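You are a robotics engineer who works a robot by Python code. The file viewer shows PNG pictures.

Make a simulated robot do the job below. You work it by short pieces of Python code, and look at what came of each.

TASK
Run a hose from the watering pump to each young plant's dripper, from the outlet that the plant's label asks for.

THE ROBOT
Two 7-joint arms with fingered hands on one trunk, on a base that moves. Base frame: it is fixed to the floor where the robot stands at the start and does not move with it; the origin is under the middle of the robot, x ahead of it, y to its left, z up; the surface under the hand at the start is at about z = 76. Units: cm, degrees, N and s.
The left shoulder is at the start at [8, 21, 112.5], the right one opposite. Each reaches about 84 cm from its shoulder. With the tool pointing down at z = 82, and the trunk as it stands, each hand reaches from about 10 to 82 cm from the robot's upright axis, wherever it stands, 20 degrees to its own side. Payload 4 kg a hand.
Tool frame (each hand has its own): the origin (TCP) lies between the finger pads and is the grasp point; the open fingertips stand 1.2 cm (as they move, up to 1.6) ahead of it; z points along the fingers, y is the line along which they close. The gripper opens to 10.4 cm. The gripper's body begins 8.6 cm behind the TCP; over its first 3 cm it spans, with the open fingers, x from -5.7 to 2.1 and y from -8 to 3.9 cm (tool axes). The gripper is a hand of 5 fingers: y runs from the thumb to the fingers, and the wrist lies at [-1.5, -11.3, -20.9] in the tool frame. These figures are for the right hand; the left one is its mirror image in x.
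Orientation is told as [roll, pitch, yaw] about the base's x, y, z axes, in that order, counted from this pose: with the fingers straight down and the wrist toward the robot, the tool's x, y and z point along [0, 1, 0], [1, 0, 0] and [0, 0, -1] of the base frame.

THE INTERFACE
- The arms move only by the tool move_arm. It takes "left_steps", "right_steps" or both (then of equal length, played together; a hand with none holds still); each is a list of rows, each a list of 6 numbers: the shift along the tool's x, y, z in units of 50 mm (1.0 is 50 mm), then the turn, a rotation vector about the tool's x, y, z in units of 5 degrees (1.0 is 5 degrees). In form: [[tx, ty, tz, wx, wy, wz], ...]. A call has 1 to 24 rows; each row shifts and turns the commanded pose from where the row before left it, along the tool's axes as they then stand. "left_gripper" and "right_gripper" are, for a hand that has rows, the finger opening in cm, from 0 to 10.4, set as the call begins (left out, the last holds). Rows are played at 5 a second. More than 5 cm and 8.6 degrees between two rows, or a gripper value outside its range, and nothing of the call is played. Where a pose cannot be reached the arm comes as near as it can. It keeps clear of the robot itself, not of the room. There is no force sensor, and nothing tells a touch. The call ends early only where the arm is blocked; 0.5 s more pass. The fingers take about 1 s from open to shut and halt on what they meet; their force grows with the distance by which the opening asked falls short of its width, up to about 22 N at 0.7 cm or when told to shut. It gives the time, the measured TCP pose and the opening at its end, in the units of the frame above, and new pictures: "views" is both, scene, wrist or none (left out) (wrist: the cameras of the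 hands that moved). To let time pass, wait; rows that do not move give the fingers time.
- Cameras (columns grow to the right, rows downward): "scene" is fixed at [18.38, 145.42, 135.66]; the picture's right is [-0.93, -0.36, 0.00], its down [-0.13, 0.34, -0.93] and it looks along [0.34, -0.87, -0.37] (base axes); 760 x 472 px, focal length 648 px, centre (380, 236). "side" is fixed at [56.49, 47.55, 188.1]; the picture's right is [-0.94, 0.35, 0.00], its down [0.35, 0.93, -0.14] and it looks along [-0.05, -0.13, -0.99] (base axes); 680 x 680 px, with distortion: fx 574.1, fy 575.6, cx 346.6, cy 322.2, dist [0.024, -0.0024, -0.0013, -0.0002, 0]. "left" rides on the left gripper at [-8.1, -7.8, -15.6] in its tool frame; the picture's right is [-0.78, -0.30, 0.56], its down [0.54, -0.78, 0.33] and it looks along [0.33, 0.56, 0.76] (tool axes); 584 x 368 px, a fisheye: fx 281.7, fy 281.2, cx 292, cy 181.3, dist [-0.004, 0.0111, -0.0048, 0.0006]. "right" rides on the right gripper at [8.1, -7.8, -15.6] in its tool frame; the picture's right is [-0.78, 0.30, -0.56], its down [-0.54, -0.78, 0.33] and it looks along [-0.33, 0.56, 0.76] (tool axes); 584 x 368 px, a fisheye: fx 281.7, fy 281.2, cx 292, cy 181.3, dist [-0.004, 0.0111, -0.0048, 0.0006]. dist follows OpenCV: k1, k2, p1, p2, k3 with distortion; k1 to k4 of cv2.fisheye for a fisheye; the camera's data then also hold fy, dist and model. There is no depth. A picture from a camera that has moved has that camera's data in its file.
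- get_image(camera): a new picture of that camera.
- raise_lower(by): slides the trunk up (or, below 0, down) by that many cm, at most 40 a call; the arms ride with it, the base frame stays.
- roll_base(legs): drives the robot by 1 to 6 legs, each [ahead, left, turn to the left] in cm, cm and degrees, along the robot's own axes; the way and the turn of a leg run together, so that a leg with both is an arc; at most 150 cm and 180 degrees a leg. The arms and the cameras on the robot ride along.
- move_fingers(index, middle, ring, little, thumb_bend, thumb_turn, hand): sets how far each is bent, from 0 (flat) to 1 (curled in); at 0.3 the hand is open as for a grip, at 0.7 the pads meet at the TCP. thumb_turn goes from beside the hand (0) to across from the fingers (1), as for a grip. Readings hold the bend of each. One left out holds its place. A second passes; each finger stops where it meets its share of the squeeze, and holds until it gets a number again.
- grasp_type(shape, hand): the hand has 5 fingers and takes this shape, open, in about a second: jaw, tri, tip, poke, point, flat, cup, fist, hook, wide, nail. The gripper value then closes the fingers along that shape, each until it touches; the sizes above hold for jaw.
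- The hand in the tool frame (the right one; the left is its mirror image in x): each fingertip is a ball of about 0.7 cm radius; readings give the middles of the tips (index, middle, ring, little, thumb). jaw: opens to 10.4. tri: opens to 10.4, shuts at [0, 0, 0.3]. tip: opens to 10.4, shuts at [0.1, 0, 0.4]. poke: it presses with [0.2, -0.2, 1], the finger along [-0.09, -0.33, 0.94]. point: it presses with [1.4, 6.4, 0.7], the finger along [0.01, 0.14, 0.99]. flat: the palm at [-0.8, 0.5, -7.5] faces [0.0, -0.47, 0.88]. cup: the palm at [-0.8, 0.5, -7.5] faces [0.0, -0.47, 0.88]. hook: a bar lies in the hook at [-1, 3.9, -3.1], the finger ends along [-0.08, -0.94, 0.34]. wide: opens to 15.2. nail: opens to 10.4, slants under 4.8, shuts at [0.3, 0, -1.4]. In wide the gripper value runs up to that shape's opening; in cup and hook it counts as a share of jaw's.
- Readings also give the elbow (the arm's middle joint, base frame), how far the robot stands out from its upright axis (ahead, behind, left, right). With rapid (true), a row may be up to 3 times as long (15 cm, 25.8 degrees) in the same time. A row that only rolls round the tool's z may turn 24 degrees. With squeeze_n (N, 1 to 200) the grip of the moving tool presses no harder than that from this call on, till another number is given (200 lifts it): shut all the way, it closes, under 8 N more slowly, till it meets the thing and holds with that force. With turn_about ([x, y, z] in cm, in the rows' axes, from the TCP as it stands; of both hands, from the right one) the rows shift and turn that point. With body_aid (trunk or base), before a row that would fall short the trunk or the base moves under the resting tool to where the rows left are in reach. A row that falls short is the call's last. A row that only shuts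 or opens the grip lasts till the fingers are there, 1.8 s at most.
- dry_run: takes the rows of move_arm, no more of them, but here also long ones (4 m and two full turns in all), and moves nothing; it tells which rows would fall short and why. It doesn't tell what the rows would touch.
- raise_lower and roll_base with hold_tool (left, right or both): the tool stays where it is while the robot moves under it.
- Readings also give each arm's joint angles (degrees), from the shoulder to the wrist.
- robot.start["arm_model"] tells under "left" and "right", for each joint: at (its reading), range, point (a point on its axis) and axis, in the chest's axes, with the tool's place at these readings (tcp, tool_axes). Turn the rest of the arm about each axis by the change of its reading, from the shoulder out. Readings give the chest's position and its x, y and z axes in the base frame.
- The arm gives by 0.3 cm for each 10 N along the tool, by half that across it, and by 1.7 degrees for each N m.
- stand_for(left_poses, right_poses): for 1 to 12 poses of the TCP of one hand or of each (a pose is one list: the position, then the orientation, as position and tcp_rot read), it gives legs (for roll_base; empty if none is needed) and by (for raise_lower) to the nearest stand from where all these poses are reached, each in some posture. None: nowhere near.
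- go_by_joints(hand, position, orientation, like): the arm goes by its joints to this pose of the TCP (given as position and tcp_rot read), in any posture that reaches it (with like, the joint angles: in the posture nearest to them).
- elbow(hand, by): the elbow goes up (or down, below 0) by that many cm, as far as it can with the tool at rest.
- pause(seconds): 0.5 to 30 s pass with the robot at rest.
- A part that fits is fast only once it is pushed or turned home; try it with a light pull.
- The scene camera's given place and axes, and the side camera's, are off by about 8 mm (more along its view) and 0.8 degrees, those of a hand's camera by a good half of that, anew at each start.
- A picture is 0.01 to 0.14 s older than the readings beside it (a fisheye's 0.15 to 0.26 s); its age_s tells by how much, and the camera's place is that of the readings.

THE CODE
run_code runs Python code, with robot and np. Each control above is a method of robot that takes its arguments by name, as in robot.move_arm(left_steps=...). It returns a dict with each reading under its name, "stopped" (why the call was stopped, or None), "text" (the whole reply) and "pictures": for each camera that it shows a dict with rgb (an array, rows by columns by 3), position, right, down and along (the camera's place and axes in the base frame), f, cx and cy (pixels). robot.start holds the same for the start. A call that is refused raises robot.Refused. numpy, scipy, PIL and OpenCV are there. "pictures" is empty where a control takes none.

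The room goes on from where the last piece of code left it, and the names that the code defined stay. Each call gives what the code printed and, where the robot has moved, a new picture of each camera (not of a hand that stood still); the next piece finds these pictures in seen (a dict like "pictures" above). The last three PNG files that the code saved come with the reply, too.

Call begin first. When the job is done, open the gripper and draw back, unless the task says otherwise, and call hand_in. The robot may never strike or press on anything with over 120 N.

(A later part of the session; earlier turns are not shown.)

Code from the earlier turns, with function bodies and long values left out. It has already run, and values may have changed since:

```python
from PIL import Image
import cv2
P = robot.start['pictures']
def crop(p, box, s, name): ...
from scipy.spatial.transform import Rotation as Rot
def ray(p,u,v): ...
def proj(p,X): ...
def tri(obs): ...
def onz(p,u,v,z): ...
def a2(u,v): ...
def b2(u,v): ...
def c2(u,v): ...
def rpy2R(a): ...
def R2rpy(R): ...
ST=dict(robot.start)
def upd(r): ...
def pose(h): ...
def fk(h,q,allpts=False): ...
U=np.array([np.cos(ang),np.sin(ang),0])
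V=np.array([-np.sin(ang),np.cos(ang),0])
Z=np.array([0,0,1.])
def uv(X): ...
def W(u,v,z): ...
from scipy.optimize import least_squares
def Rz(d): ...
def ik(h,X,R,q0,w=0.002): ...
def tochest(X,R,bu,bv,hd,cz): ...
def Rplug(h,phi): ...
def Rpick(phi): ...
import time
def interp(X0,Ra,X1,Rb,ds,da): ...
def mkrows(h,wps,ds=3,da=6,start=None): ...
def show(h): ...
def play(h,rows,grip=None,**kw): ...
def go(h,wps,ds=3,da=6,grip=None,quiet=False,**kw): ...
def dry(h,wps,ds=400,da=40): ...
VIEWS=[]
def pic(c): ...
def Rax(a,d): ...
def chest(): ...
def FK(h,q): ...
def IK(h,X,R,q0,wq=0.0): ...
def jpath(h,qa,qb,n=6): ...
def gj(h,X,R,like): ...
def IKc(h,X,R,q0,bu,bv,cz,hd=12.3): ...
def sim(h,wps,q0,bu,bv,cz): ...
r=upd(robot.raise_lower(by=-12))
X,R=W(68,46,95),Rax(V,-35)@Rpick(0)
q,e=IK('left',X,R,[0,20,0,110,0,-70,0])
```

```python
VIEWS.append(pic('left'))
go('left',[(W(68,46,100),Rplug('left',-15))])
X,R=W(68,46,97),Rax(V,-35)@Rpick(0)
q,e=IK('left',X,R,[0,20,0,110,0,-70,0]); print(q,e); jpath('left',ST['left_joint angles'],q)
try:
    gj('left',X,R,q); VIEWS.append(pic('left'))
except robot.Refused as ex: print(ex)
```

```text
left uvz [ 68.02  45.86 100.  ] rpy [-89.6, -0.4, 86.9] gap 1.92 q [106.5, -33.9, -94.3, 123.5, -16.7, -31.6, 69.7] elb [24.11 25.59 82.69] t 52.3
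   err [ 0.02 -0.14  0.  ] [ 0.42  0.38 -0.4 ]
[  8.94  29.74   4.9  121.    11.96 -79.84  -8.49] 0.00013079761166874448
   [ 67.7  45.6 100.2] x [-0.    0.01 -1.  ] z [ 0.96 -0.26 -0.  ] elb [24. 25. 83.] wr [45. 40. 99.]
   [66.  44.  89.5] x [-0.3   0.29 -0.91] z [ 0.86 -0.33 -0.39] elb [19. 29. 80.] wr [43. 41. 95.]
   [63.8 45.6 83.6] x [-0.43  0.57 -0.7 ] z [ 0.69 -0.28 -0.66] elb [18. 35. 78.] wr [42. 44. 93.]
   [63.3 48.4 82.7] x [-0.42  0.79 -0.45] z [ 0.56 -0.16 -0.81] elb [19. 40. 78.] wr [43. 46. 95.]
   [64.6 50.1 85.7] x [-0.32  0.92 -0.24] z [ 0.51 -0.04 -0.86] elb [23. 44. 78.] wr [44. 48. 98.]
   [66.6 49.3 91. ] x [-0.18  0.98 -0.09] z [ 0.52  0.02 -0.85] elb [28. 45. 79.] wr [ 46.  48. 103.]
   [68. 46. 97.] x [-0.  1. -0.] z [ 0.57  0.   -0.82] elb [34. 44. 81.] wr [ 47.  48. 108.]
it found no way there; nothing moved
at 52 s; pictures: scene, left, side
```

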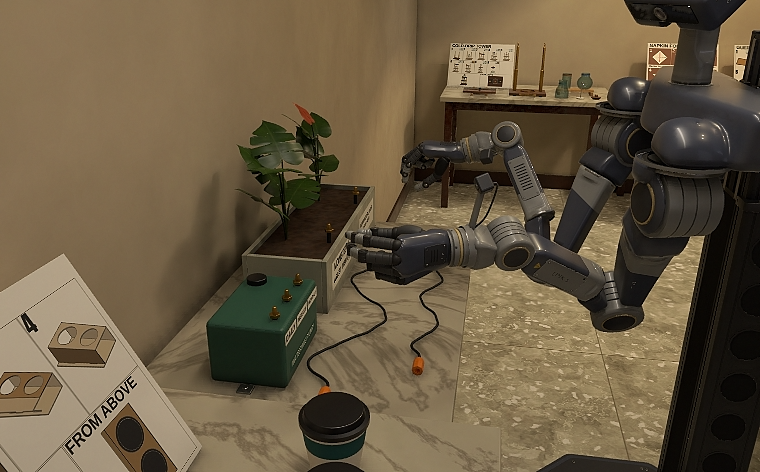

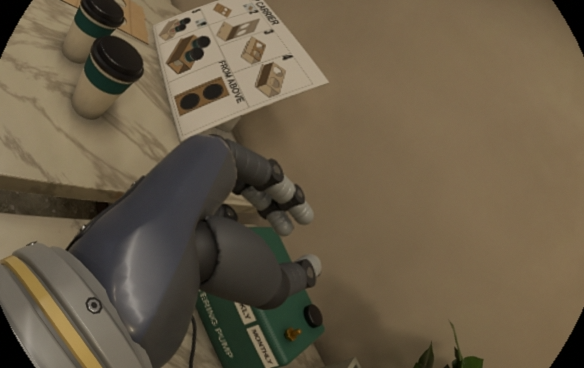

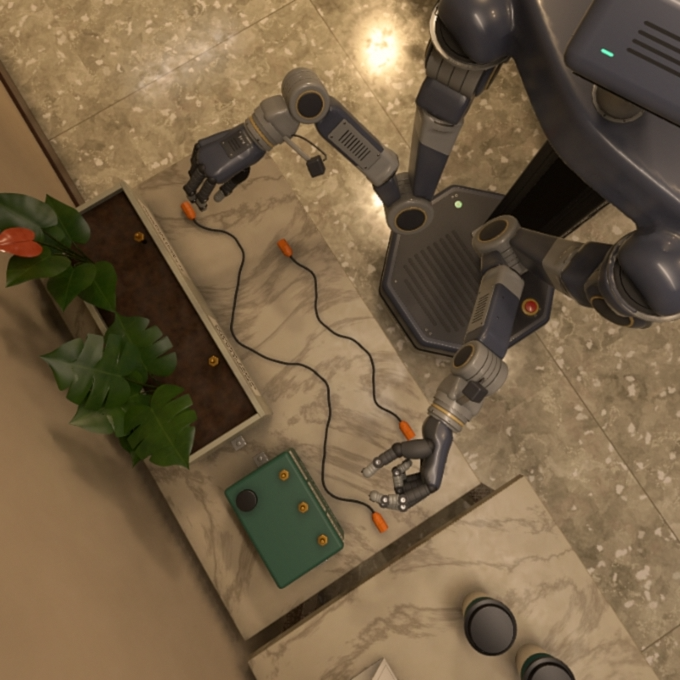

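```python
go('left',[(W(64,46,95),Rplug('left',-15))])
r=upd(robot.elbow(hand='left',by=-8)); print(r['stopped']); show('left')
dry('left',[(W(64,46,94),Rax(V,-35)@Rpick(0)),(W(58,45,80),Rpick(0))],ds=10,da=10)
```

```text
left uvz [64.19 46.2  94.98] rpy [-89.9, 0.1, 87.5] gap 1.92 q [79.4, -30.6, -65.1, 125.7, -11.6, -20.1, 73.4] elb [16.71 26.38 82.21] t 53.5
   err [ 0.19  0.2  -0.02] [-0.1  0.1  0.2]
None
left uvz [64.   46.11 94.95] rpy [-89.9, 0.1, 87.4] gap 1.92 q [50.1, -13.7, -48.1, 125.6, -41.5, -29.5, 117.0] elb [14.81 36.46 78.79] t 55.0
every row is in reach
left fingertips at the last pose, as now bent (base frame): [[49.0, 55.7, 79.7], [48.7, 57.5, 79.6], [46.0, 58.5, 85.6], [45.6, 59.7, 86.1], [45.4, 55.8, 79.7]]
at 55 s; pictures: scene, left, side
```

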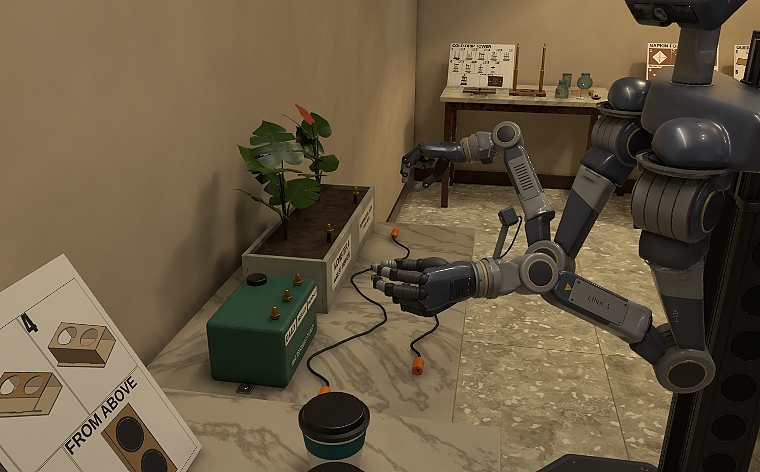

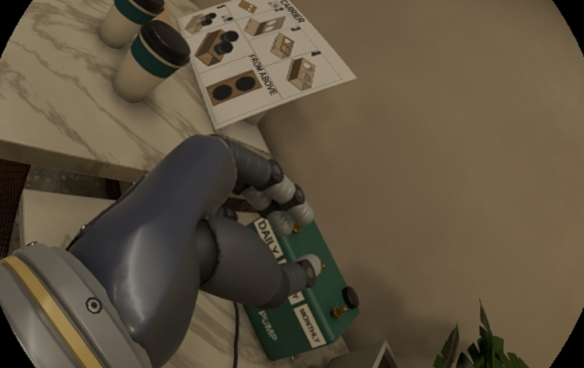

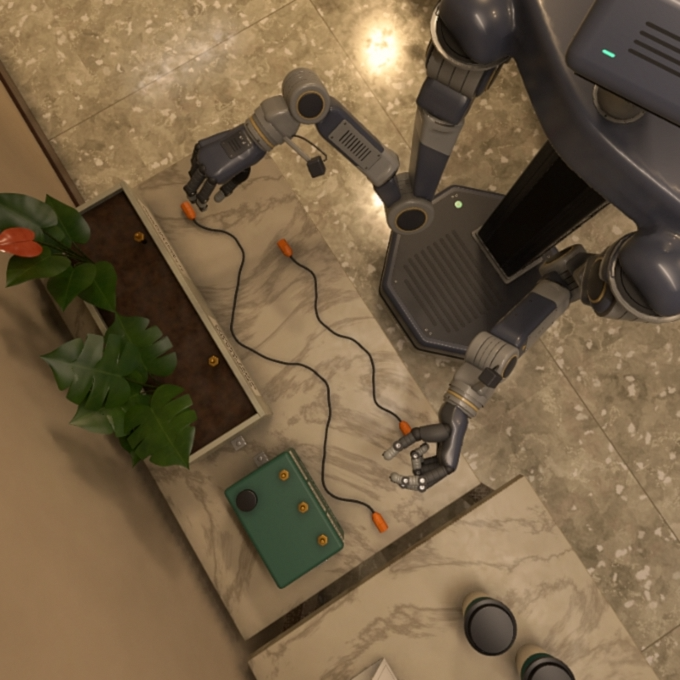

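```python
VIEWS.append(pic('left'))
go('left',[(W(64,46,94),Rax(V,-35)@Rpick(0))]); VIEWS.append(pic('left'))
go('left',[(W(60,48,84),Rpick(0))]); VIEWS.append(pic('left'))
go('right',[(W(60,0,84),Rpick(0))]); VIEWS.append(pic('right'))
crop(VIEWS[-2],(250,100,450,300),5,'a.png'); crop(VIEWS[-1],(150,130,350,330),5,'b.png')
print(len(VIEWS))
```

```text
left uvz [64.03 45.76 94.12] rpy [0.0, -35.1, 12.2] gap 1.92 q [35.4, 19.5, -23.1, 129.6, 15.9, -74.8, -1.1] elb [27.72 47.29 78.73] t 59.5
   err [ 0.03 -0.24  0.12] [ 0.02 -0.1  -0.1 ]
left uvz [59.96 48.08 83.89] rpy [-0.1, 0.2, 12.1] gap 1.92 q [35.4, 28.4, -23.1, 116.5, 18.2, -104.7, -0.5] elb [31.14 49.87 80.1 ] t 61.1
   err [-0.04  0.08 -0.11] [-0.14  0.17 -0.2 ]
right uvz [60.24 -0.11 83.95] rpy [0.4, 0.0, 12.4] gap 2.02 q [-34.7, 34.0, 46.3, 118.1, -15.3, -104.3, -23.4] elb [33.68  9.77 82.12] t 63.5
   err [ 0.24 -0.11 -0.05] [0.39 0.09 0.1 ]
20
at 63 s; pictures: scene, right, left, side, a.png, b.png
```

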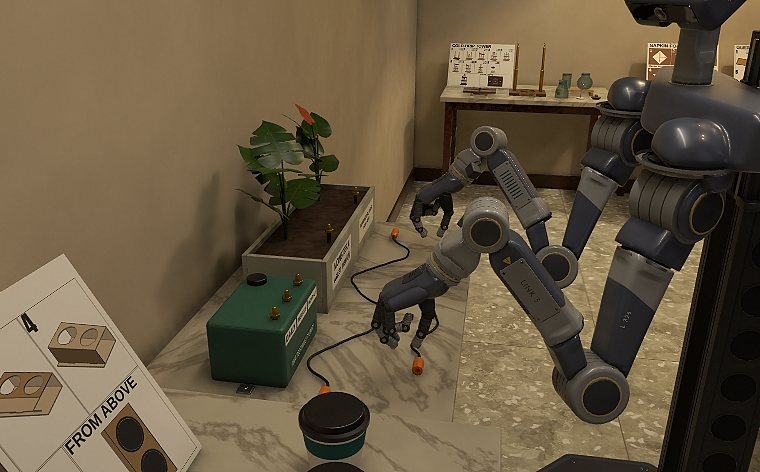

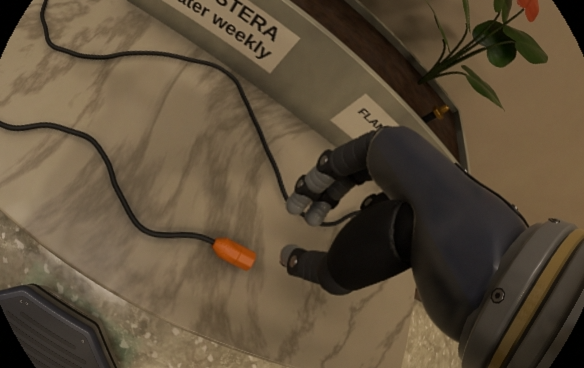

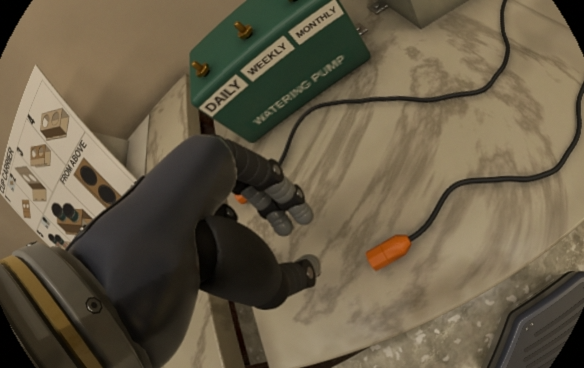

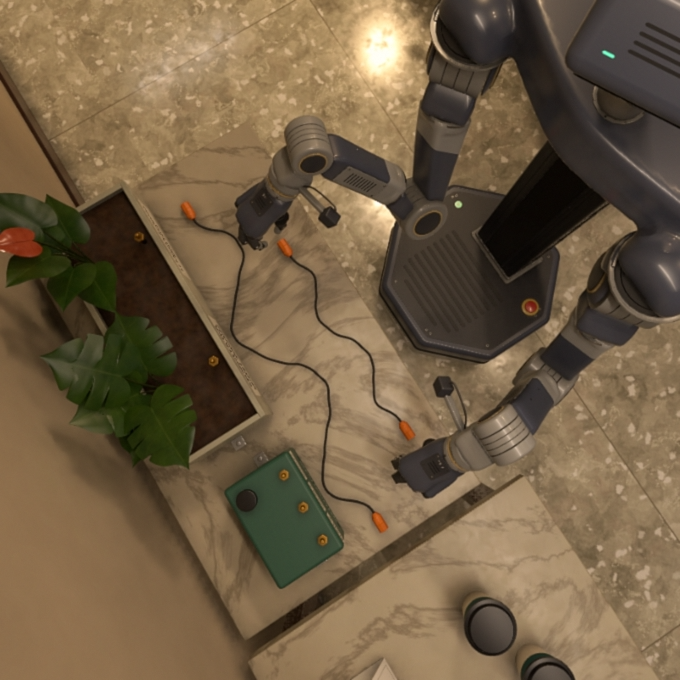

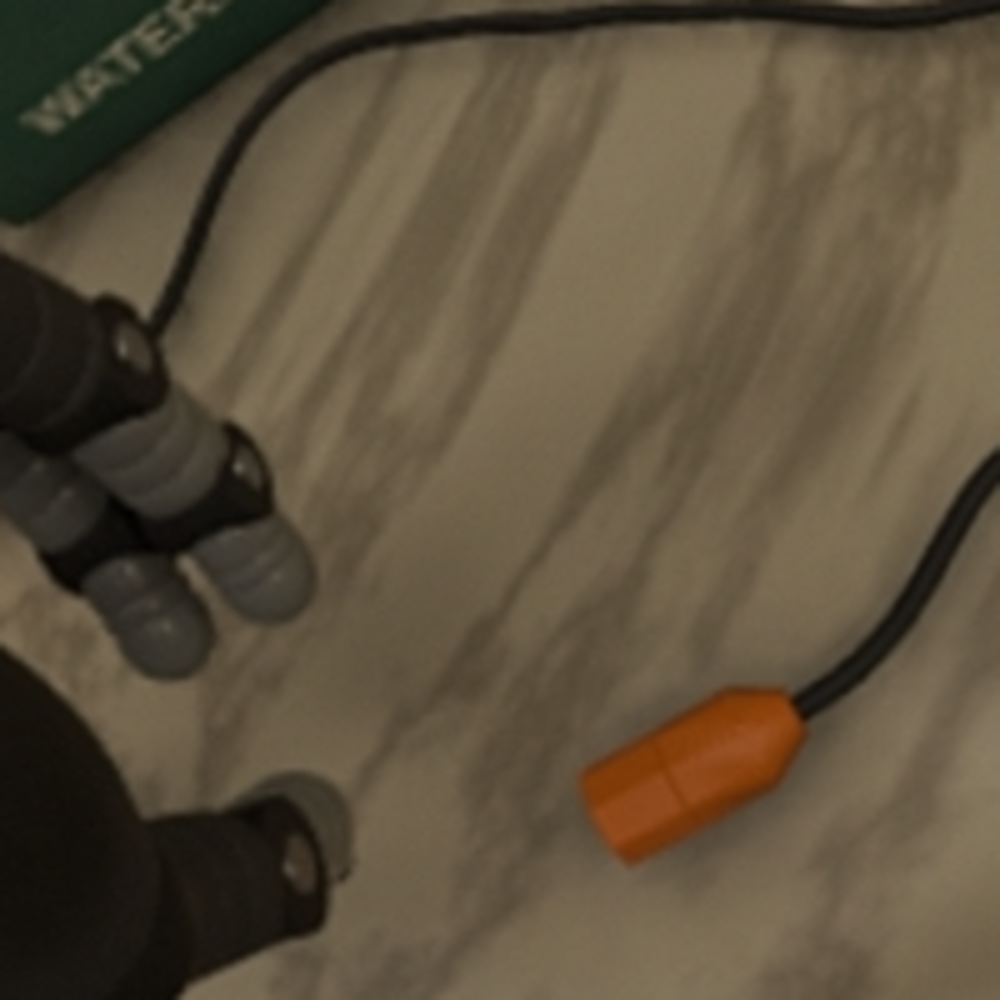

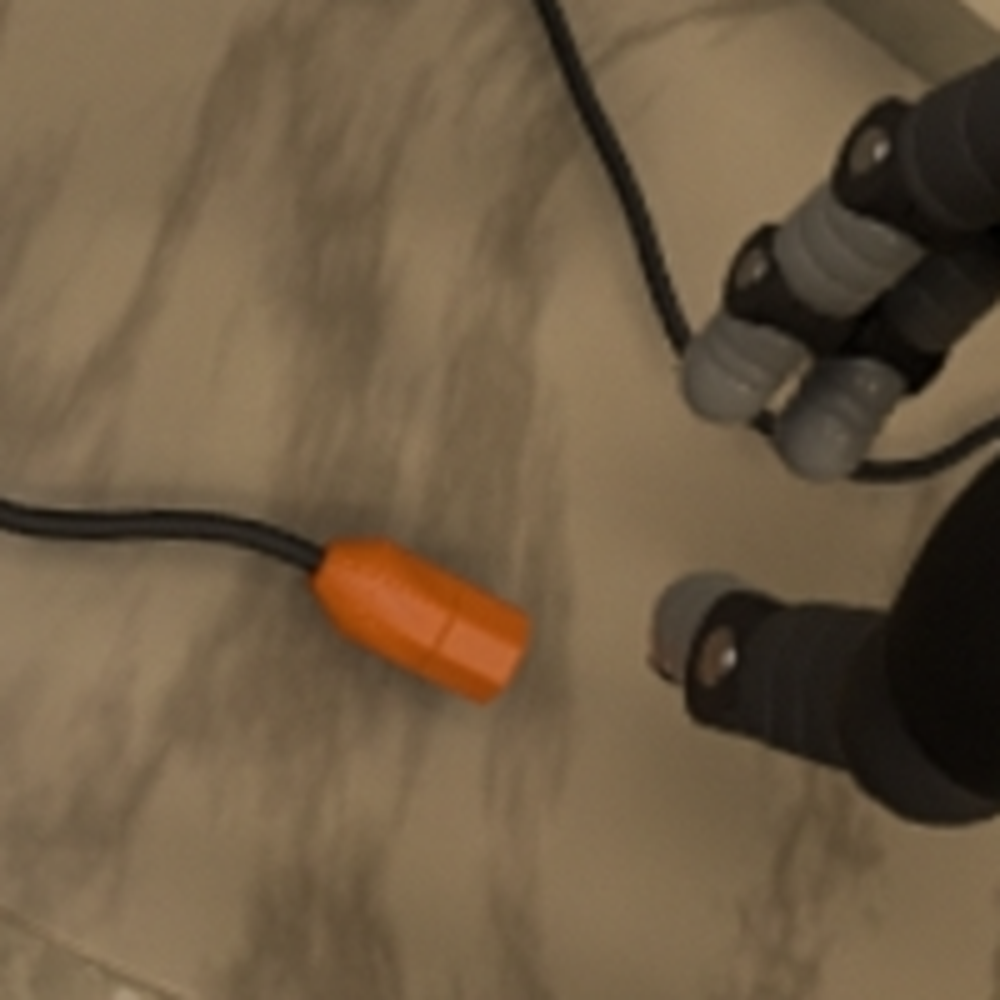

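```python
from scipy.sparse import lil_matrix
def projN(p,X):
    X=np.atleast_2d(X)-p['position']
    c=np.stack([X@p['right'],X@p['down'],X@p['along']],-1)
    fx=p['f']; fy=p.get('fy',fx); m=p.get('model')
    if m=='fisheye':
        r=np.maximum(np.hypot(c[:,0],c[:,1]),1e-9); th=np.arctan2(r,c[:,2]); k=p['dist']
        td=th*(1+k[0]*th**2+k[1]*th**4+k[2]*th**6+k[3]*th**8)
        return np.stack([p['cx']+fx*td*c[:,0]/r,p['cy']+fy*td*c[:,1]/r],-1)
    x,y=c[:,0]/c[:,2],c[:,1]/c[:,2]
    if m=='radial':
        k1,k2,p1,p2,k3=p['dist']; r2=x*x+y*y; s=1+k1*r2+k2*r2*r2+k3*r2**3
        x,y=x*s+2*p1*x*y+p2*(r2+2*x*x), y*s+p1*(r2+2*y*y)+2*p2*x*y
    return np.stack([p['cx']+fx*x,p['cy']+fy*y],-1)
CAL={c:np.zeros(6) for c in('left','right','side','scene')}
def cal(p,d=None,e=None):
    d=CAL[p['cam']] if d is None else d
    if e is not None: d=d+e
    A=np.array([p['right'],p['down'],p['along']]).T
    u_,s_,vt=np.linalg.svd(A); A=u_@vt
    q=dict(p); q['position']=p['position']+A@d[:3]
    B=A@Rot.from_rotvec(np.radians(d[3:])).as_matrix()
    q['right'],q['down'],q['along']=B.T
    return q
MASK={}
for c,poly in dict(right=[(281,200),(313,148),(370,123),(405,120),(462,158),(525,213),(584,213),(584,368),(453,368),(428,320),(403,277),(340,302),(300,287),(273,262),(281,240)],
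                   left=[(319,215),(287,163),(235,133),(195,130),(140,176),(65,243),(0,238),(0,368),(172,368),(202,297),(265,314),(320,292),(327,260)]).items():
    m=np.ones((368,584),np.uint8); cv2.fillPoly(m,[np.array(poly)],0)
    yy,xx=np.mgrid[:368,:584]; m[np.hypot(xx-292,yy-181)>285]=0; MASK[c]=m
sd=dict(P['side'],cam='side'); sc=dict(P['scene'],cam='scene')
CV=VIEWS+[sd,sc]
PL=dict(z=75.2,u=78.0)
def ortho(p,org,a,b,na,nb,res):
    g=org+np.arange(na)[None,:,None]*res*a+np.arange(nb)[:,None,None]*res*b
    px=projN(p,g.reshape(-1,3)).reshape(nb,na,2).astype(np.float32)
    gray=cv2.cvtColor(p['rgb'],cv2.COLOR_RGB2GRAY).astype(np.float32)
    im=cv2.remap(np.log(gray+10),px[...,0],px[...,1],cv2.INTER_CUBIC)
    m=MASK.get(p['cam'],np.ones(gray.shape,np.uint8))
    ok=cv2.remap(m,px[...,0],px[...,1],cv2.INTER_NEAREST,borderValue=0)
    im=cv2.GaussianBlur(im,(0,0),1.2)-cv2.GaussianBlur(im,(0,0),7)
    J1=np.linalg.norm(np.gradient(px,axis=0),axis=-1); J2=np.linalg.norm(np.gradient(px,axis=1),axis=-1)
    return im,ok,px,np.minimum(J1,J2)
def match(cams,planes,S,hw=17,thr=0.8):
    pts=[];obs=[]
    for pi,(org,a,b,na,nb,res,step) in enumerate(planes):
        O=[ortho(p,org,a,b,na,nb,res) for p in cams]
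        for y in range(hw+S,nb-hw-S,step):
            for x in range(hw+S,na-hw-S,step):
                vis=[i for i,o in enumerate(O) if o[1][y-hw-3:y+hw+4,x-hw-3:x+hw+4].all() and o[3][y,x]>0.3]
                if len(vis)<3: continue
                ref=max(vis,key=lambda i:O[i][3][y,x]); T=O[ref][0][y-hw:y+hw+1,x-hw:x+hw+1]
                gy,gx=np.gradient(T); ev=np.linalg.eigvalsh([[np.mean(gx*gx),np.mean(gx*gy)],[np.mean(gx*gy),np.mean(gy*gy)]])
                if ev[0]<0.12*ev[1] or ev[0]<8e-6: continue
                if pi==0 and T.min()<-0.25: continue
                oo=[(ref,O[ref][2][y,x].astype(float))]
                for i in vis:
                    if i==ref: continue
                    r=cv2.matchTemplate(O[i][0][y-hw-S:y+hw+S+1,x-hw-S:x+hw+S+1],T,cv2.TM_CCOEFF_NORMED)
                    _,mx,_,(j,k)=cv2.minMaxLoc(r)
                    if mx<thr or j in(0,2*S) or k in(0,2*S): continue
                    A=r[k-1:k+2,j-1:j+2]; g=np.array([A[1,2]-A[1,0],A[2,1]-A[0,1]])/2
                    H=np.array([[A[1,2]-2*A[1,1]+A[1,0],(A[2,2]-A[2,0]-A[0,2]+A[0,0])/4],[0,A[2,1]-2*A[1,1]+A[0,1]]]);H[1,0]=H[0,1]
                    d=-np.linalg.solve(H,g)
                    if abs(d).max()>1: continue
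                    X=org+(x+j-S+d[0])*res*a+(y+k-S+d[1])*res*b
                    oo.append((i,projN(cams[i],X)[0]))
                if len(oo)>=3:
                    for i,px in oo: obs.append((len(pts),i,px[0],px[1]))
                    pts.append(np.r_[org+x*res*a+y*res*b,pi])
    return np.array(pts),np.array(obs)
def planes(): return [(W(50,-27,PL['z']),U,V,290,890,0.1,16),(W(PL['u'],-24,73.5),Z,V,150,800,0.1,10)]
t0=time.time()
pts,obs=match([cal(p) for p in CV],planes(),18)
print(len(pts),len(obs),np.bincount(obs[:,1].astype(int)),np.bincount(pts[:,3].astype(int)),time.time()-t0)
```

```text
609 4381 [292 264 323 300 248 324 242 214 243 276 277 203  23  12 215  12  20 231 191 191 258  22] [290 319] 5.01996374130249
at 63 s; pictures: none, as the robot has not moved
```

```python
names=['left','right','side','scene']
def ba(pts,obs,E0=None):
    nv=len(CV); npnt=len(pts); pi=obs[:,0].astype(int); vi=obs[:,1].astype(int)
    x0=np.r_[np.concatenate([CAL[n] for n in names]),(E0 if E0 is not None else np.zeros((nv,6))).ravel(),pts[:,:3].ravel()]
    idx=[np.where(vi==i)[0] for i in range(nv)]
    sig=np.array([.04,.04,.04,.08,.08,.08])
    def res(x):
        C=x[:24].reshape(4,6); E=x[24:24+6*nv].reshape(nv,6); X=x[24+6*nv:].reshape(-1,3)
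        r=np.zeros((len(obs),2))
        for i,p in enumerate(CV):
            if len(idx[i]): r[idx[i]]=projN(cal(p,C[names.index(p['cam'])],E[i]),X[pi[idx[i]]])-obs[idx[i],2:]
        return r
    x=x0.copy(); nc=24+6*nv
    prior=np.r_[np.tile([.6,.6,.6,.6,.6,.6],2),np.tile([1.2,1.2,1.2,1,1,1],2),np.tile(sig,nv)]
    import scipy.sparse as sp, scipy.sparse.linalg as spl
    for it in range(12):
        r=res(x); nr=np.linalg.norm(r,axis=1)
        s=max(0.3,3*0.6**it); w=1/(0.3*np.sqrt(1+(nr/s)**2))
        rows=[];cols=[];vals=[]; ci=np.array([names.index(p['cam']) for p in CV])[vi]; n=len(obs)
        for k in range(6):
            y=x.copy(); y[24+k:nc:6]+=1e-4; d=(res(y)-r)/1e-4*w[:,None]
            for a in(0,1):
                for col in(24+6*vi+k,6*ci+k): rows.append(2*np.arange(n)+a);cols.append(col);vals.append(d[:,a])
        for k in range(3):
            y=x.copy(); y[nc+k::3]+=1e-4; d=(res(y)-r)/1e-4*w[:,None]
            for a in(0,1): rows.append(2*np.arange(n)+a);cols.append(nc+3*pi+k);vals.append(d[:,a])
        J=sp.csr_matrix((np.concatenate(vals),(np.concatenate(rows),np.concatenate(cols))),shape=(2*n,len(x)))
        pw=np.r_[1/prior**2,np.full(3*npnt,0.05)]; pr=np.r_[x[:nc],(x-x0)[nc:]]
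        H=(J.T@J+sp.diags(pw)).tocsc(); g=J.T@((r*w[:,None]).ravel())+pw*pr
        x-=spl.spsolve(H,g)
    r=res(x); lu=spl.splu(H); cov=np.array([lu.solve(np.eye(len(x))[k])[k] for k in range(24)])
    return x[:24].reshape(4,6),x[24:nc].reshape(nv,6),x[nc:].reshape(-1,3),np.linalg.norm(r,axis=1),np.sqrt(cov).reshape(4,6)
for rep in range(2):
    C,E,X,nr,sg=ba(pts,obs)
    for n,c in zip(names,C): CAL[n]=c
    T=np.array([uv(x) for x in X]); PL['z']=np.median(T[pts[:,3]==0,2]); PL['u']=np.median(T[pts[:,3]==1,0])
    print(C,'\n',sg,'\n med res',np.median(nr),PL,'Erms',E.std(0))
    if rep==0:
        pts,obs=match([cal(p,None,E[i]) for i,p in enumerate(CV)],planes(),6); print(len(pts),len(obs),np.bincount(obs[:,1].astype(int)))
t=T[pts[:,3]==0]; t=t[abs(t[:,2]-PL['z'])<0.3]
co=np.linalg.lstsq(np.c_[np.ones(len(t)),t[:,0]-65,t[:,1]-20],t[:,2],rcond=None); print(co[0]*[1,100,100],np.sqrt(co[1]/len(t)))
print(E)
```

```text
[[-0.5  -0.17  0.6   0.33  0.44 -0.47]
 [-0.55  0.16 -0.1  -0.19  0.    0.54]
 [-0.31  0.26  0.15  0.41  0.14  0.21]
 [-0.95 -1.04  0.23  0.22 -0.07 -0.69]] 
 [[0.03 0.04 0.06 0.06 0.05 0.06]
 [0.05 0.05 0.05 0.07 0.07 0.06]
 [0.39 0.25 0.09 0.15 0.21 0.1 ]
 [0.5  0.55 0.28 0.3  0.25 0.24]] 
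 med res 0.0901874370254475 {'z': np.float64(75.78052680933675), 'u': np.float64(77.70056070308908)} Erms [0.05 0.05 0.07 0.13 0.06 0.1 ]
708 5195 [349 319 352 341 276 394 299 253 267 358 328 256  29  15 260  22  33 283 237 211 260  53]
[[-0.49 -0.2   0.55  0.3   0.46 -0.46]
 [-0.51  0.18 -0.12 -0.2  -0.03  0.56]
 [-0.06  0.09  0.16  0.34  0.03  0.23]
 [-0.8  -1.04  0.24  0.24 -0.17 -0.91]] 
 [[0.03 0.04 0.06 0.06 0.05 0.05]
 [0.05 0.05 0.05 0.06 0.06 0.05]
 [0.31 0.22 0.09 0.13 0.18 0.09]
 [0.31 0.33 0.19 0.19 0.16 0.17]] 
 med res 0.07874624398332111 {'z': np.float64(75.81853191591397), 'u': np.float64(77.69211511140209)} Erms [0.05 0.04 0.07 0.14 0.07 0.1 ]
[75.82  0.23 -0.15] [0.05]
[[ 0.12  0.1  -0.1  -0.09  0.06  0.04]
 [ 0.03  0.   -0.06 -0.05 -0.    0.08]
 [-0.   -0.01  0.06 -0.07  0.02  0.05]
 [ 0.   -0.07  0.04  0.06  0.01  0.06]
 [-0.01  0.   -0.05 -0.15 -0.14 -0.02]
 [-0.03  0.02  0.01 -0.03  0.07  0.02]
 [-0.02  0.   -0.04  0.    0.05  0.06]
 [-0.03  0.01  0.1  -0.02 -0.02 -0.13]
 [ 0.08  0.02 -0.01  0.11  0.12  0.22]
 [ 0.03  0.   -0.05 -0.08  0.12  0.08]
 [ 0.02 -0.05  0.02  0.14  0.04 -0.04]
 [-0.13  0.06  0.18 -0.16 -0.09  0.01]
 [-0.04  0.1  -0.07 -0.31 -0.1   0.06]
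 [ 0.03 -0.03 -0.    0.04  0.04 -0.02]
 [-0.03 -0.03  0.04  0.1   0.03 -0.01]
 [ 0.   -0.04  0.01  0.06  0.01  0.03]
 [-0.02 -0.04  0.02  0.08 -0.05  0.02]
 [ 0.04 -0.02  0.09 -0.06 -0.12 -0.09]
 [ 0.05 -0.08 -0.17  0.43 -0.03 -0.34]
 [-0.1   0.05  0.    0.01 -0.03 -0.07]
 [-0.    0.    0.    0.    0.    0.  ]
 [-0.   -0.    0.    0.   -0.   -0.01]]
at 63 s; pictures: none, as the robot has not moved
```

```python
CVc=[cal(p,None,E[i]) for i,p in enumerate(CV)]
def perp(a):
    e=np.cross(a,[0.3,0.5,0.81]); e/=np.linalg.norm(e); return e,np.cross(a,e)
TH=np.linspace(0,2*np.pi,40,endpoint=False)
def ring(c,a,r):
    e,f=perp(a); return c+r*(np.cos(TH)[:,None]*e+np.sin(TH)[:,None]*f)
SH=np.array([0.95,3.0,3.9,0.5])
def hull(p,o,a,sh=None):
    r,L1,L,r2=SH if sh is None else sh
    px=projN(p,np.r_[ring(o,a,r),ring(o+a*L1,a,r),ring(o+a*L,a,r2)])
    from scipy.spatial import ConvexHull
    h=ConvexHull(px); return h.equations,px[h.vertices]
def ocont(p,X,rad=3.2,S=4):
    c=projN(p,X)[0]; w=int(rad*p['f']/np.linalg.norm(X-p['position'])*1.15)+4
    H_,W_=p['rgb'].shape[:2]
    x0,y0,x1,y1=max(0,int(c[0])-w),max(0,int(c[1])-w),min(W_,int(c[0])+w),min(H_,int(c[1])+w)
    if x1-x0<8 or y1-y0<8: return None
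    im=cv2.resize(p['rgb'][y0:y1,x0:x1].astype(np.float32),None,fx=S,fy=S,interpolation=cv2.INTER_CUBIC)
    k=(im[...,0]-im[...,1])/(im[...,0]+im[...,1]+20)
    m=((k>0.22)&(im[...,0]>55)).astype(np.uint8)
    cs,_=cv2.findContours(m,cv2.RETR_EXTERNAL,cv2.CHAIN_APPROX_NONE)
    cs=[c for c in cs if cv2.contourArea(c)>S*S*12]
    if not cs: return None
    c=np.concatenate(cs)[:,0,:].astype(float)[::2]
    return (c+0.5)/S-0.5+[x0,y0]
def dirv(a0,d):
    e,f=perp(a0); a=a0+d[0]*e+d[1]*f; return a/np.linalg.norm(a)
def fitc(data,o0,a0,fitshape=False,fs=0.4):
    def f(x):
        o=x[:3]; a=dirv(a0,x[3:5]); sh=x[5:9] if fitshape else SH
        return np.concatenate([(c@eq[:,:2].T+eq[:,2]).max(1) for p,c in data for eq in[hull(p,o,a,sh)[0]]])
    x=np.r_[o0,0,0,SH] if fitshape else np.r_[o0,0,0]
    for s in(3,fs): s_=least_squares(f,x,loss='cauchy',f_scale=s,diff_step=None); x=s_.x
    return x[:3],dirv(a0,x[3:5]),x[5:],np.median(abs(s_.fun))
def clean(p,c):
    if c is None: return None
    if p['cam'] in MASK:
        c=c[MASK[p['cam']][c[:,1].round().astype(int).clip(0,367),c[:,0].round().astype(int).clip(0,583)]>0]
    c=c[(c[:,0]>2)&(c[:,1]>2)&(c[:,0]<p['rgb'].shape[1]-3)&(c[:,1]<p['rgb'].shape[0]-3)]
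    return c if len(c)>25 else None
CON={}
for nm,X,a in(('SR',W(58.4,.8,76.7),V),('SL',W(57.9,44.7,76.7),-V),('LR',W(70.9,-16.2,76.7),V),('LL',W(71.9,55.8,76.7),-V)):
    data=[(p,c) for p in CVc[:-2] if np.linalg.norm(p['position']-X)<45 and (X-p['position'])@p['along']>0 for c in[clean(p,ocont(p,X))] if c is not None]
    o,a,sh,e=fitc(data,X-2*a,a,True); CON[nm]=(o,a); print(nm,len(data),uv(o),uv(a),sh,round(e,2))
def overlay(p,box,s,name,polys=(),marks=(),cont=()):
    im=cv2.resize(p['rgb'][box[1]:box[3],box[0]:box[2]],None,fx=s,fy=s,interpolation=cv2.INTER_CUBIC)
    im=(255*(im/255.)**0.75).astype(np.uint8)
    T=lambda px:((np.array(px)-box[:2]+0.5)*s-0.5)
    for pl in polys: cv2.polylines(im,[(T(pl)*16).astype(np.int32)],True,(0,255,255),1,cv2.LINE_AA,4)
    for m in marks: cv2.drawMarker(im,tuple(int(round(a)) for a in T(m)),(255,0,255),cv2.MARKER_CROSS,9,1)
    for m in cont: cv2.circle(im,tuple(int(round(a)) for a in T(m)),1,(0,255,0),-1)
    if name: Image.fromarray(im).save(name)
    return im
def ball(p,X,r):
    d=X-p['position']; return projN(p,ring(X,d/np.linalg.norm(d),r))
for h,p,nm,box,fn in(('left',CVc[18],'SL',(250,160,430,310),'a.png'),('right',CVc[19],'SR',(190,160,370,310),'b.png')):
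    X,R=p['tcp']; overlay(p,box,6,fn,[hull(p,*CON[nm],sh)[1]]+[ball(p,X+R@np.array(ST[h+'_fingertips'][i]),0.7) for i in(0,1,4)])
```

```text
SR 6 [58.53 -0.42 76.93] [ 0.01  1.   -0.05] [0.9  2.8  3.63 0.41] 0.18
SL 7 [58.1  45.71 76.63] [ 0.01 -1.    0.05] [0.88 2.74 3.56 0.39] 0.14
LR 3 [ 70.06 -17.08  77.72] [ 0.28  0.9  -0.33] [ 0.9   2.79  3.54 -0.47] 0.14
LL 2 [71.75 56.77 76.68] [-0.06 -1.    0.06] [0.88 2.68 3.47 0.4 ] 0.11
at 63 s; pictures: a.png, b.png
```

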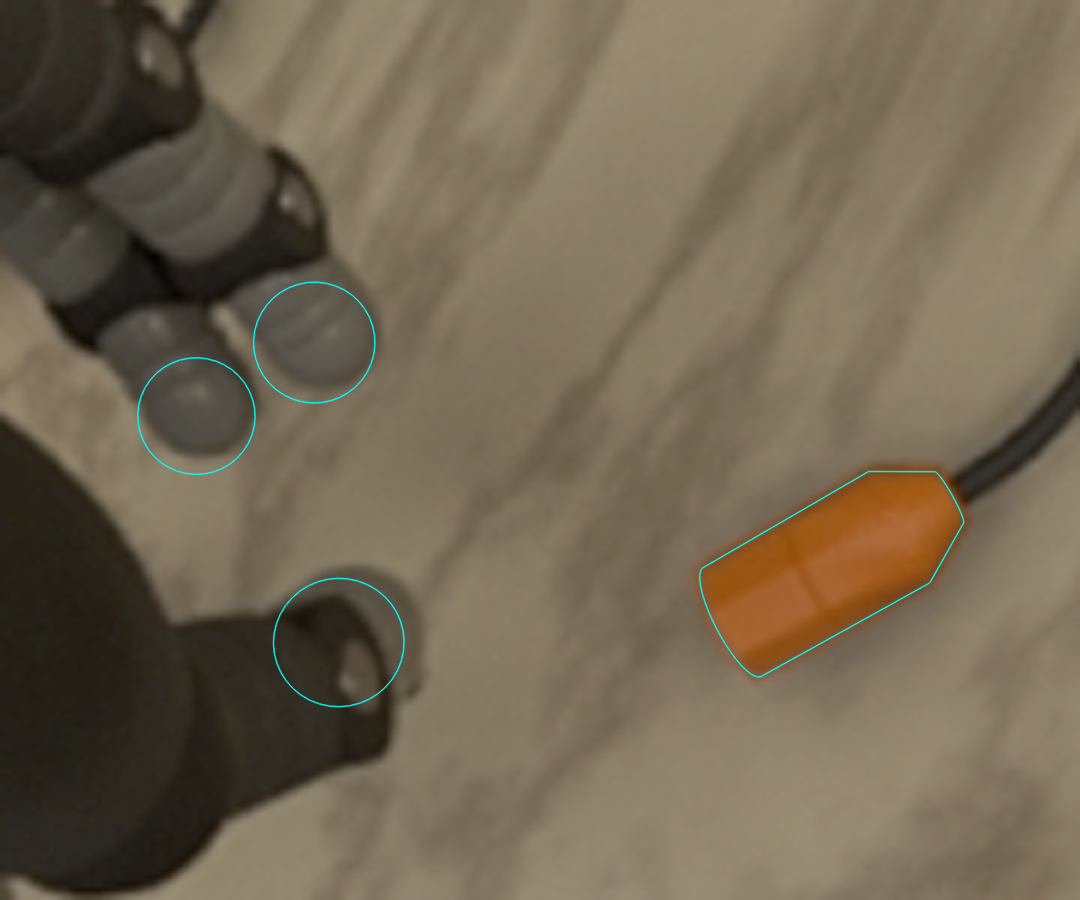

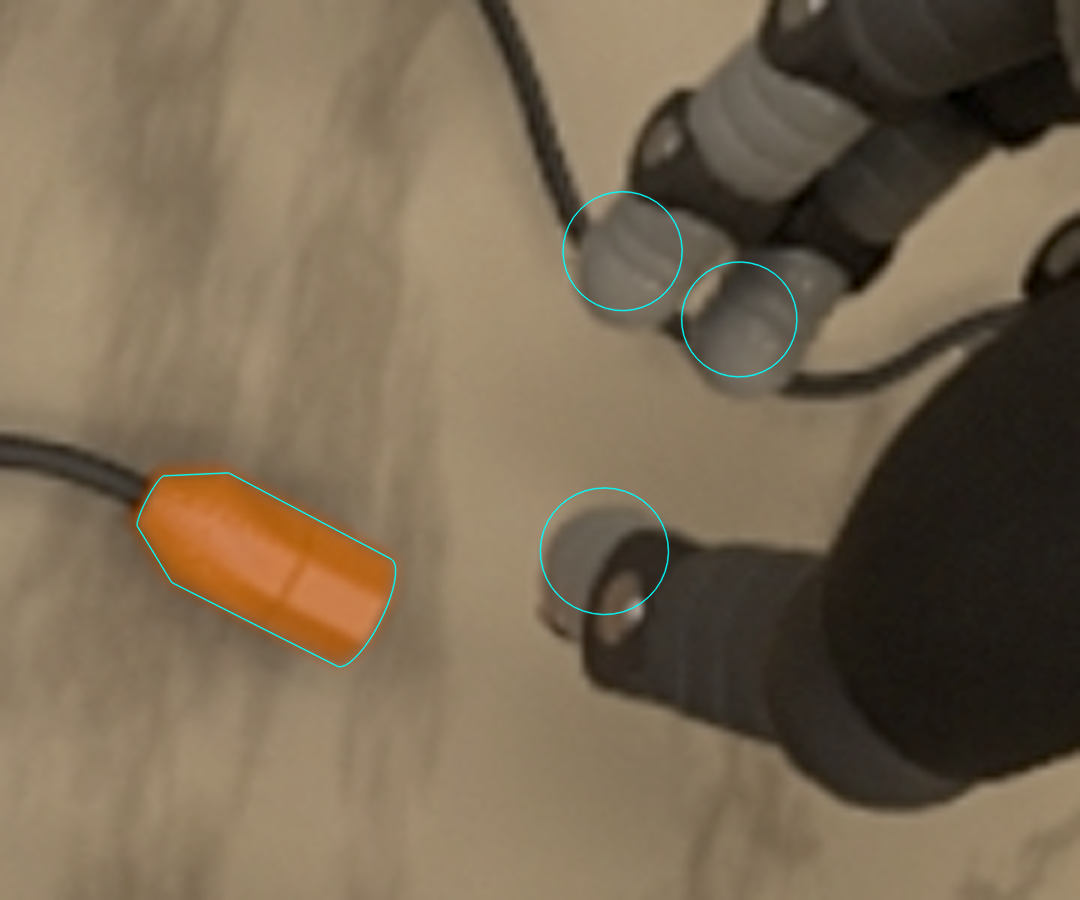

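```python
NIP=dict(daily=W(80.3,50.9,87),weekly=W(80.3,44.6,87),monthly=W(80.3,38.3,87),monst=W(80.3,15,88.3),flam=W(80.3,-11.3,88.3))
def vis(p,X):
    d=X-p['position']
    if d@p['along']<=0: return False
    u,v=projN(p,X)[0]; H_,W_=p['rgb'].shape[:2]
    if not(14<u<W_-14 and 14<v<H_-14): return False
    return p['cam'] not in MASK or MASK[p['cam']][int(v),int(u)]>0
def upview(p,X,half=2.5,n=240):
    # virtual upright view centred on X
    d=X-p['position']; d/=np.linalg.norm(d); r=np.cross(d,Z); r/=np.linalg.norm(r); up=np.cross(r,d)
    s=(np.arange(n)+.5)/n*2*half-half
    g=X+s[None,:,None]*r-s[:,None,None]*up
    px=projN(p,g.reshape(-1,3)).reshape(n,n,2).astype(np.float32)
    im=cv2.remap(p['rgb'],px[...,0],px[...,1],cv2.INTER_CUBIC)
    im=(255*(im/255.)**0.7).astype(np.uint8)
    def T(Y):
        Y=np.atleast_2d(Y)-p['position']; k=np.linalg.norm(X-p['position'])/(Y@d)
        return np.stack([(Y@r)*k,-(Y@up)*k],-1)*n/(2*half)+n/2-.5
    return im,T,(d,r,up)
def sheet(ims,cols,name):
    while len(ims)%cols: ims=ims+[np.zeros_like(ims[0])]
    Image.fromarray(np.vstack([np.hstack(ims[i:i+cols]) for i in range(0,len(ims),cols)])).save(name)
ims=[]
for nm,X in NIP.items():
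    L=sorted([(np.linalg.norm(p['position']-X),i) for i,p in enumerate(CVc) if vis(p,X)])[:5]
    for k in range(5):
        if k<len(L):
            im,T,_=upview(CVc[L[k][1]],X); cv2.drawMarker(im,(120,120),(255,0,255),cv2.MARKER_CROSS,7,1); cv2.putText(im,f'{nm} {L[k][1]} {L[k][0]:.0f}',(3,14),0,.5,(255,255,255))
        else: im=np.zeros((240,240,3),np.uint8)
        ims.append(im)
sheet(ims,5,'a.png')
ims=[upview(cal(sc),CON['SL'][0],2.5,400)[0],upview(CVc[4],CON['SR'][0],2.5,400)[0],upview(CVc[5],CON['SL'][0],2.5,400)[0]]
sheet(ims,3,'b.png')
```

```text
at 63 s; pictures: a.png, b.png
```

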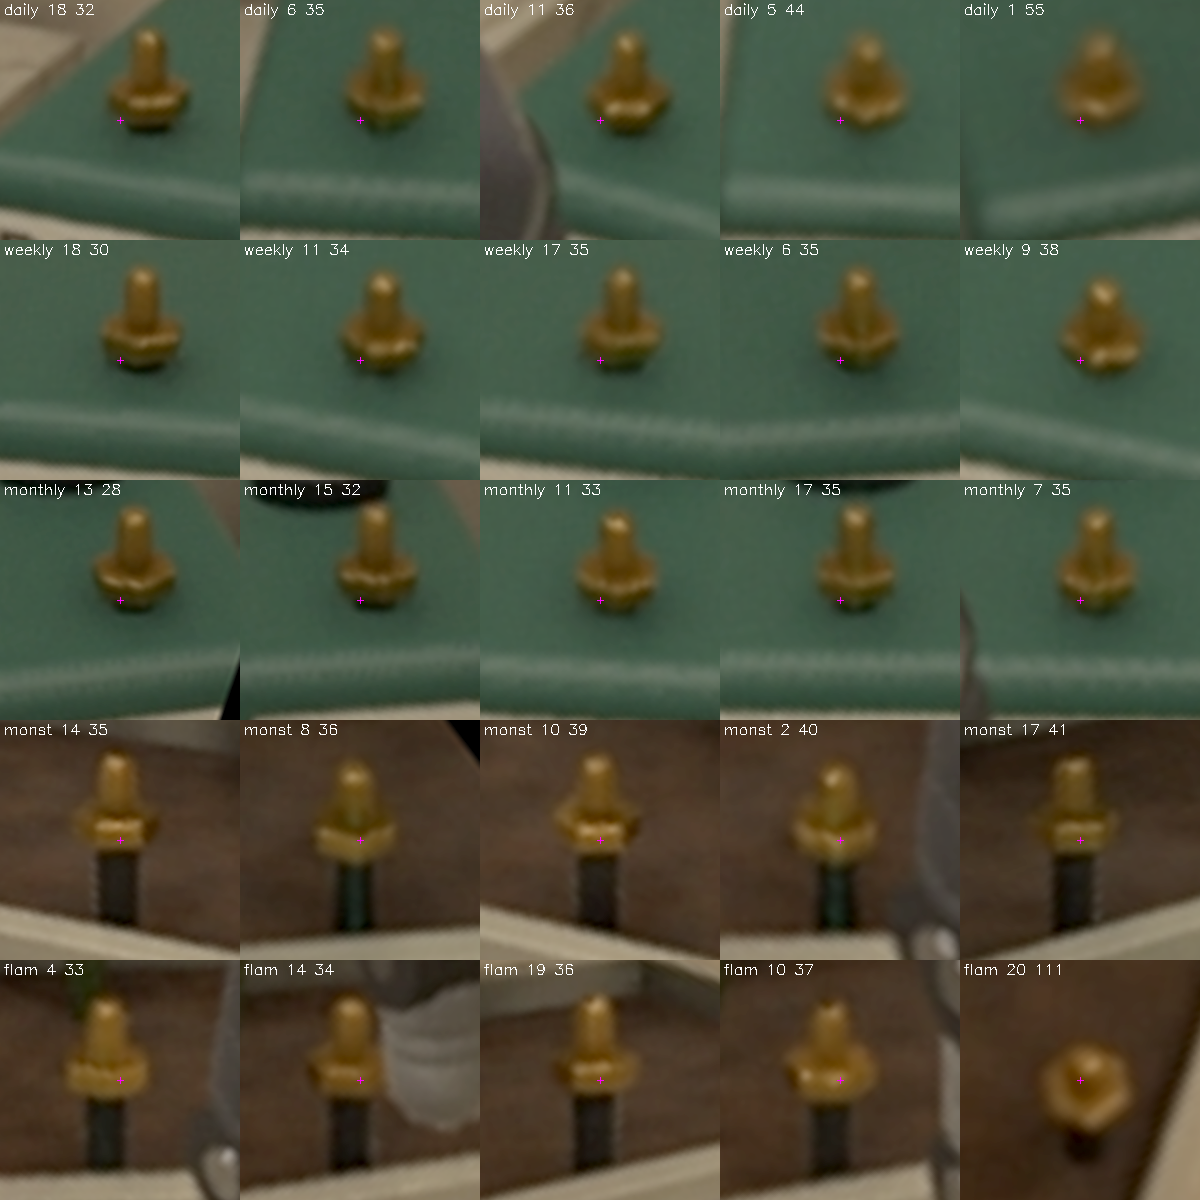

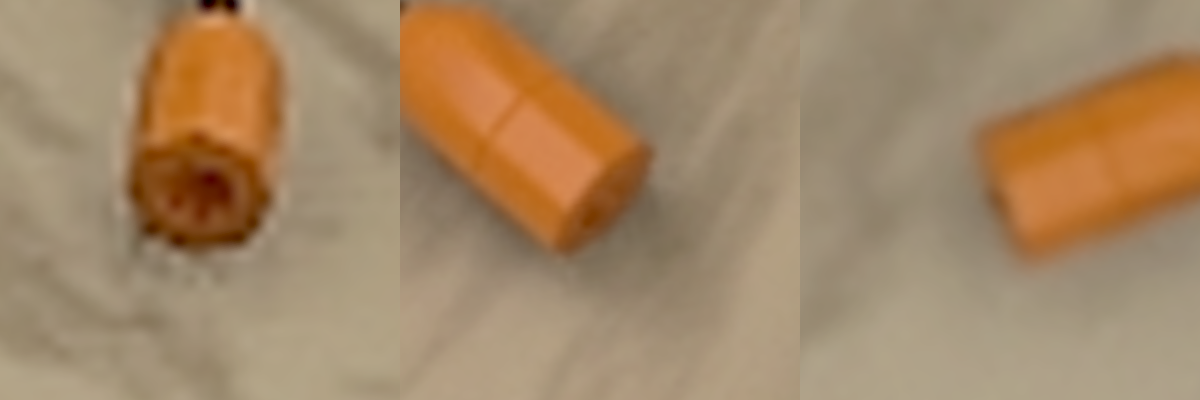

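```python
def upray(p,X,x,y,half=2.5,n=240):
    d=X-p['position']; d/=np.linalg.norm(d); r=np.cross(d,Z); r/=np.linalg.norm(r); up=np.cross(r,d)
    g=X+((x+.5)/n*2*half-half)*r-((y+.5)/n*2*half-half)*up
    return (p,*projN(p,g)[0])
picks=dict(daily=[(18,149,28),(6,145,29),(11,149,32),(5,148,34),(1,141,33)],
 weekly=[(18,142,27),(11,143,31),(17,143,26),(6,138,27),(9,144,39)],
 monthly=[(13,134,26),(15,137,23),(11,137,31),(17,135,24),(7,137,28)],
 monst=[(14,115,33),(8,114,42),(10,116,34),(2,117,42),(17,114,36)],
 flam=[(4,106,37),(14,110,35),(19,113,35),(10,111,40)])
TIP={}
for nm,L in picks.items():
    X,e=tri([upray(CVc[i],NIP[nm],x,y+17) for i,x,y in L]); TIP[nm]=X+0.35*Z; print(nm,uv(TIP[nm]),e)
ims=[]
for nm in('daily','weekly','monst','flam'):
    X=TIP[nm]-1.0*Z
    L=sorted([(np.linalg.norm(p['position']-X),i) for i,p in enumerate(CVc[:-2]) if vis(p,X)])[:2]+[(0,20),(0,21)]
    for _,i in L:
        im,T,_=upview(CVc[i],X,2.5,300)
        for dz,r in((0.35,.35),(1.3,.35),(1.3,.85),(1.8,.85)):
            cv2.polylines(im,[(T(ring(TIP[nm]-dz*Z,Z,r))*16).astype(np.int32)],True,(0,255,255),1,cv2.LINE_AA,4)
        ims.append(im)
sheet(ims,4,'a.png')
def onplane(p,u,v,n,c):
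    o,d=ray(p,u,v); return o+d*(c-o@n)/(d@n)
print('rim',uv(onplane(CVc[14],19,42,U,77.7)),uv(onplane(CVc[6],989/2,68/2,U,77.7)))
```

```text
daily [80.6  50.37 88.99] [0.02, 0.03, 0.02, 0.05, 0.03]
weekly [80.58 44.18 88.98] [0.02, 0.01, 0.03, 0.01, 0.02]
monthly [80.38 37.96 89.07] [0.04, 0.03, 0.01, 0.04, 0.02]
monst [80.36 15.1  90.15] [0.03, 0.02, 0.02, 0.05, 0.04]
flam [ 80.12 -11.02  90.21] [0.02, 0.02, 0.02, 0.02]
rim [77.7  27.83 86.73] [77.7  27.42 86.94]
at 63 s; pictures: a.png
```

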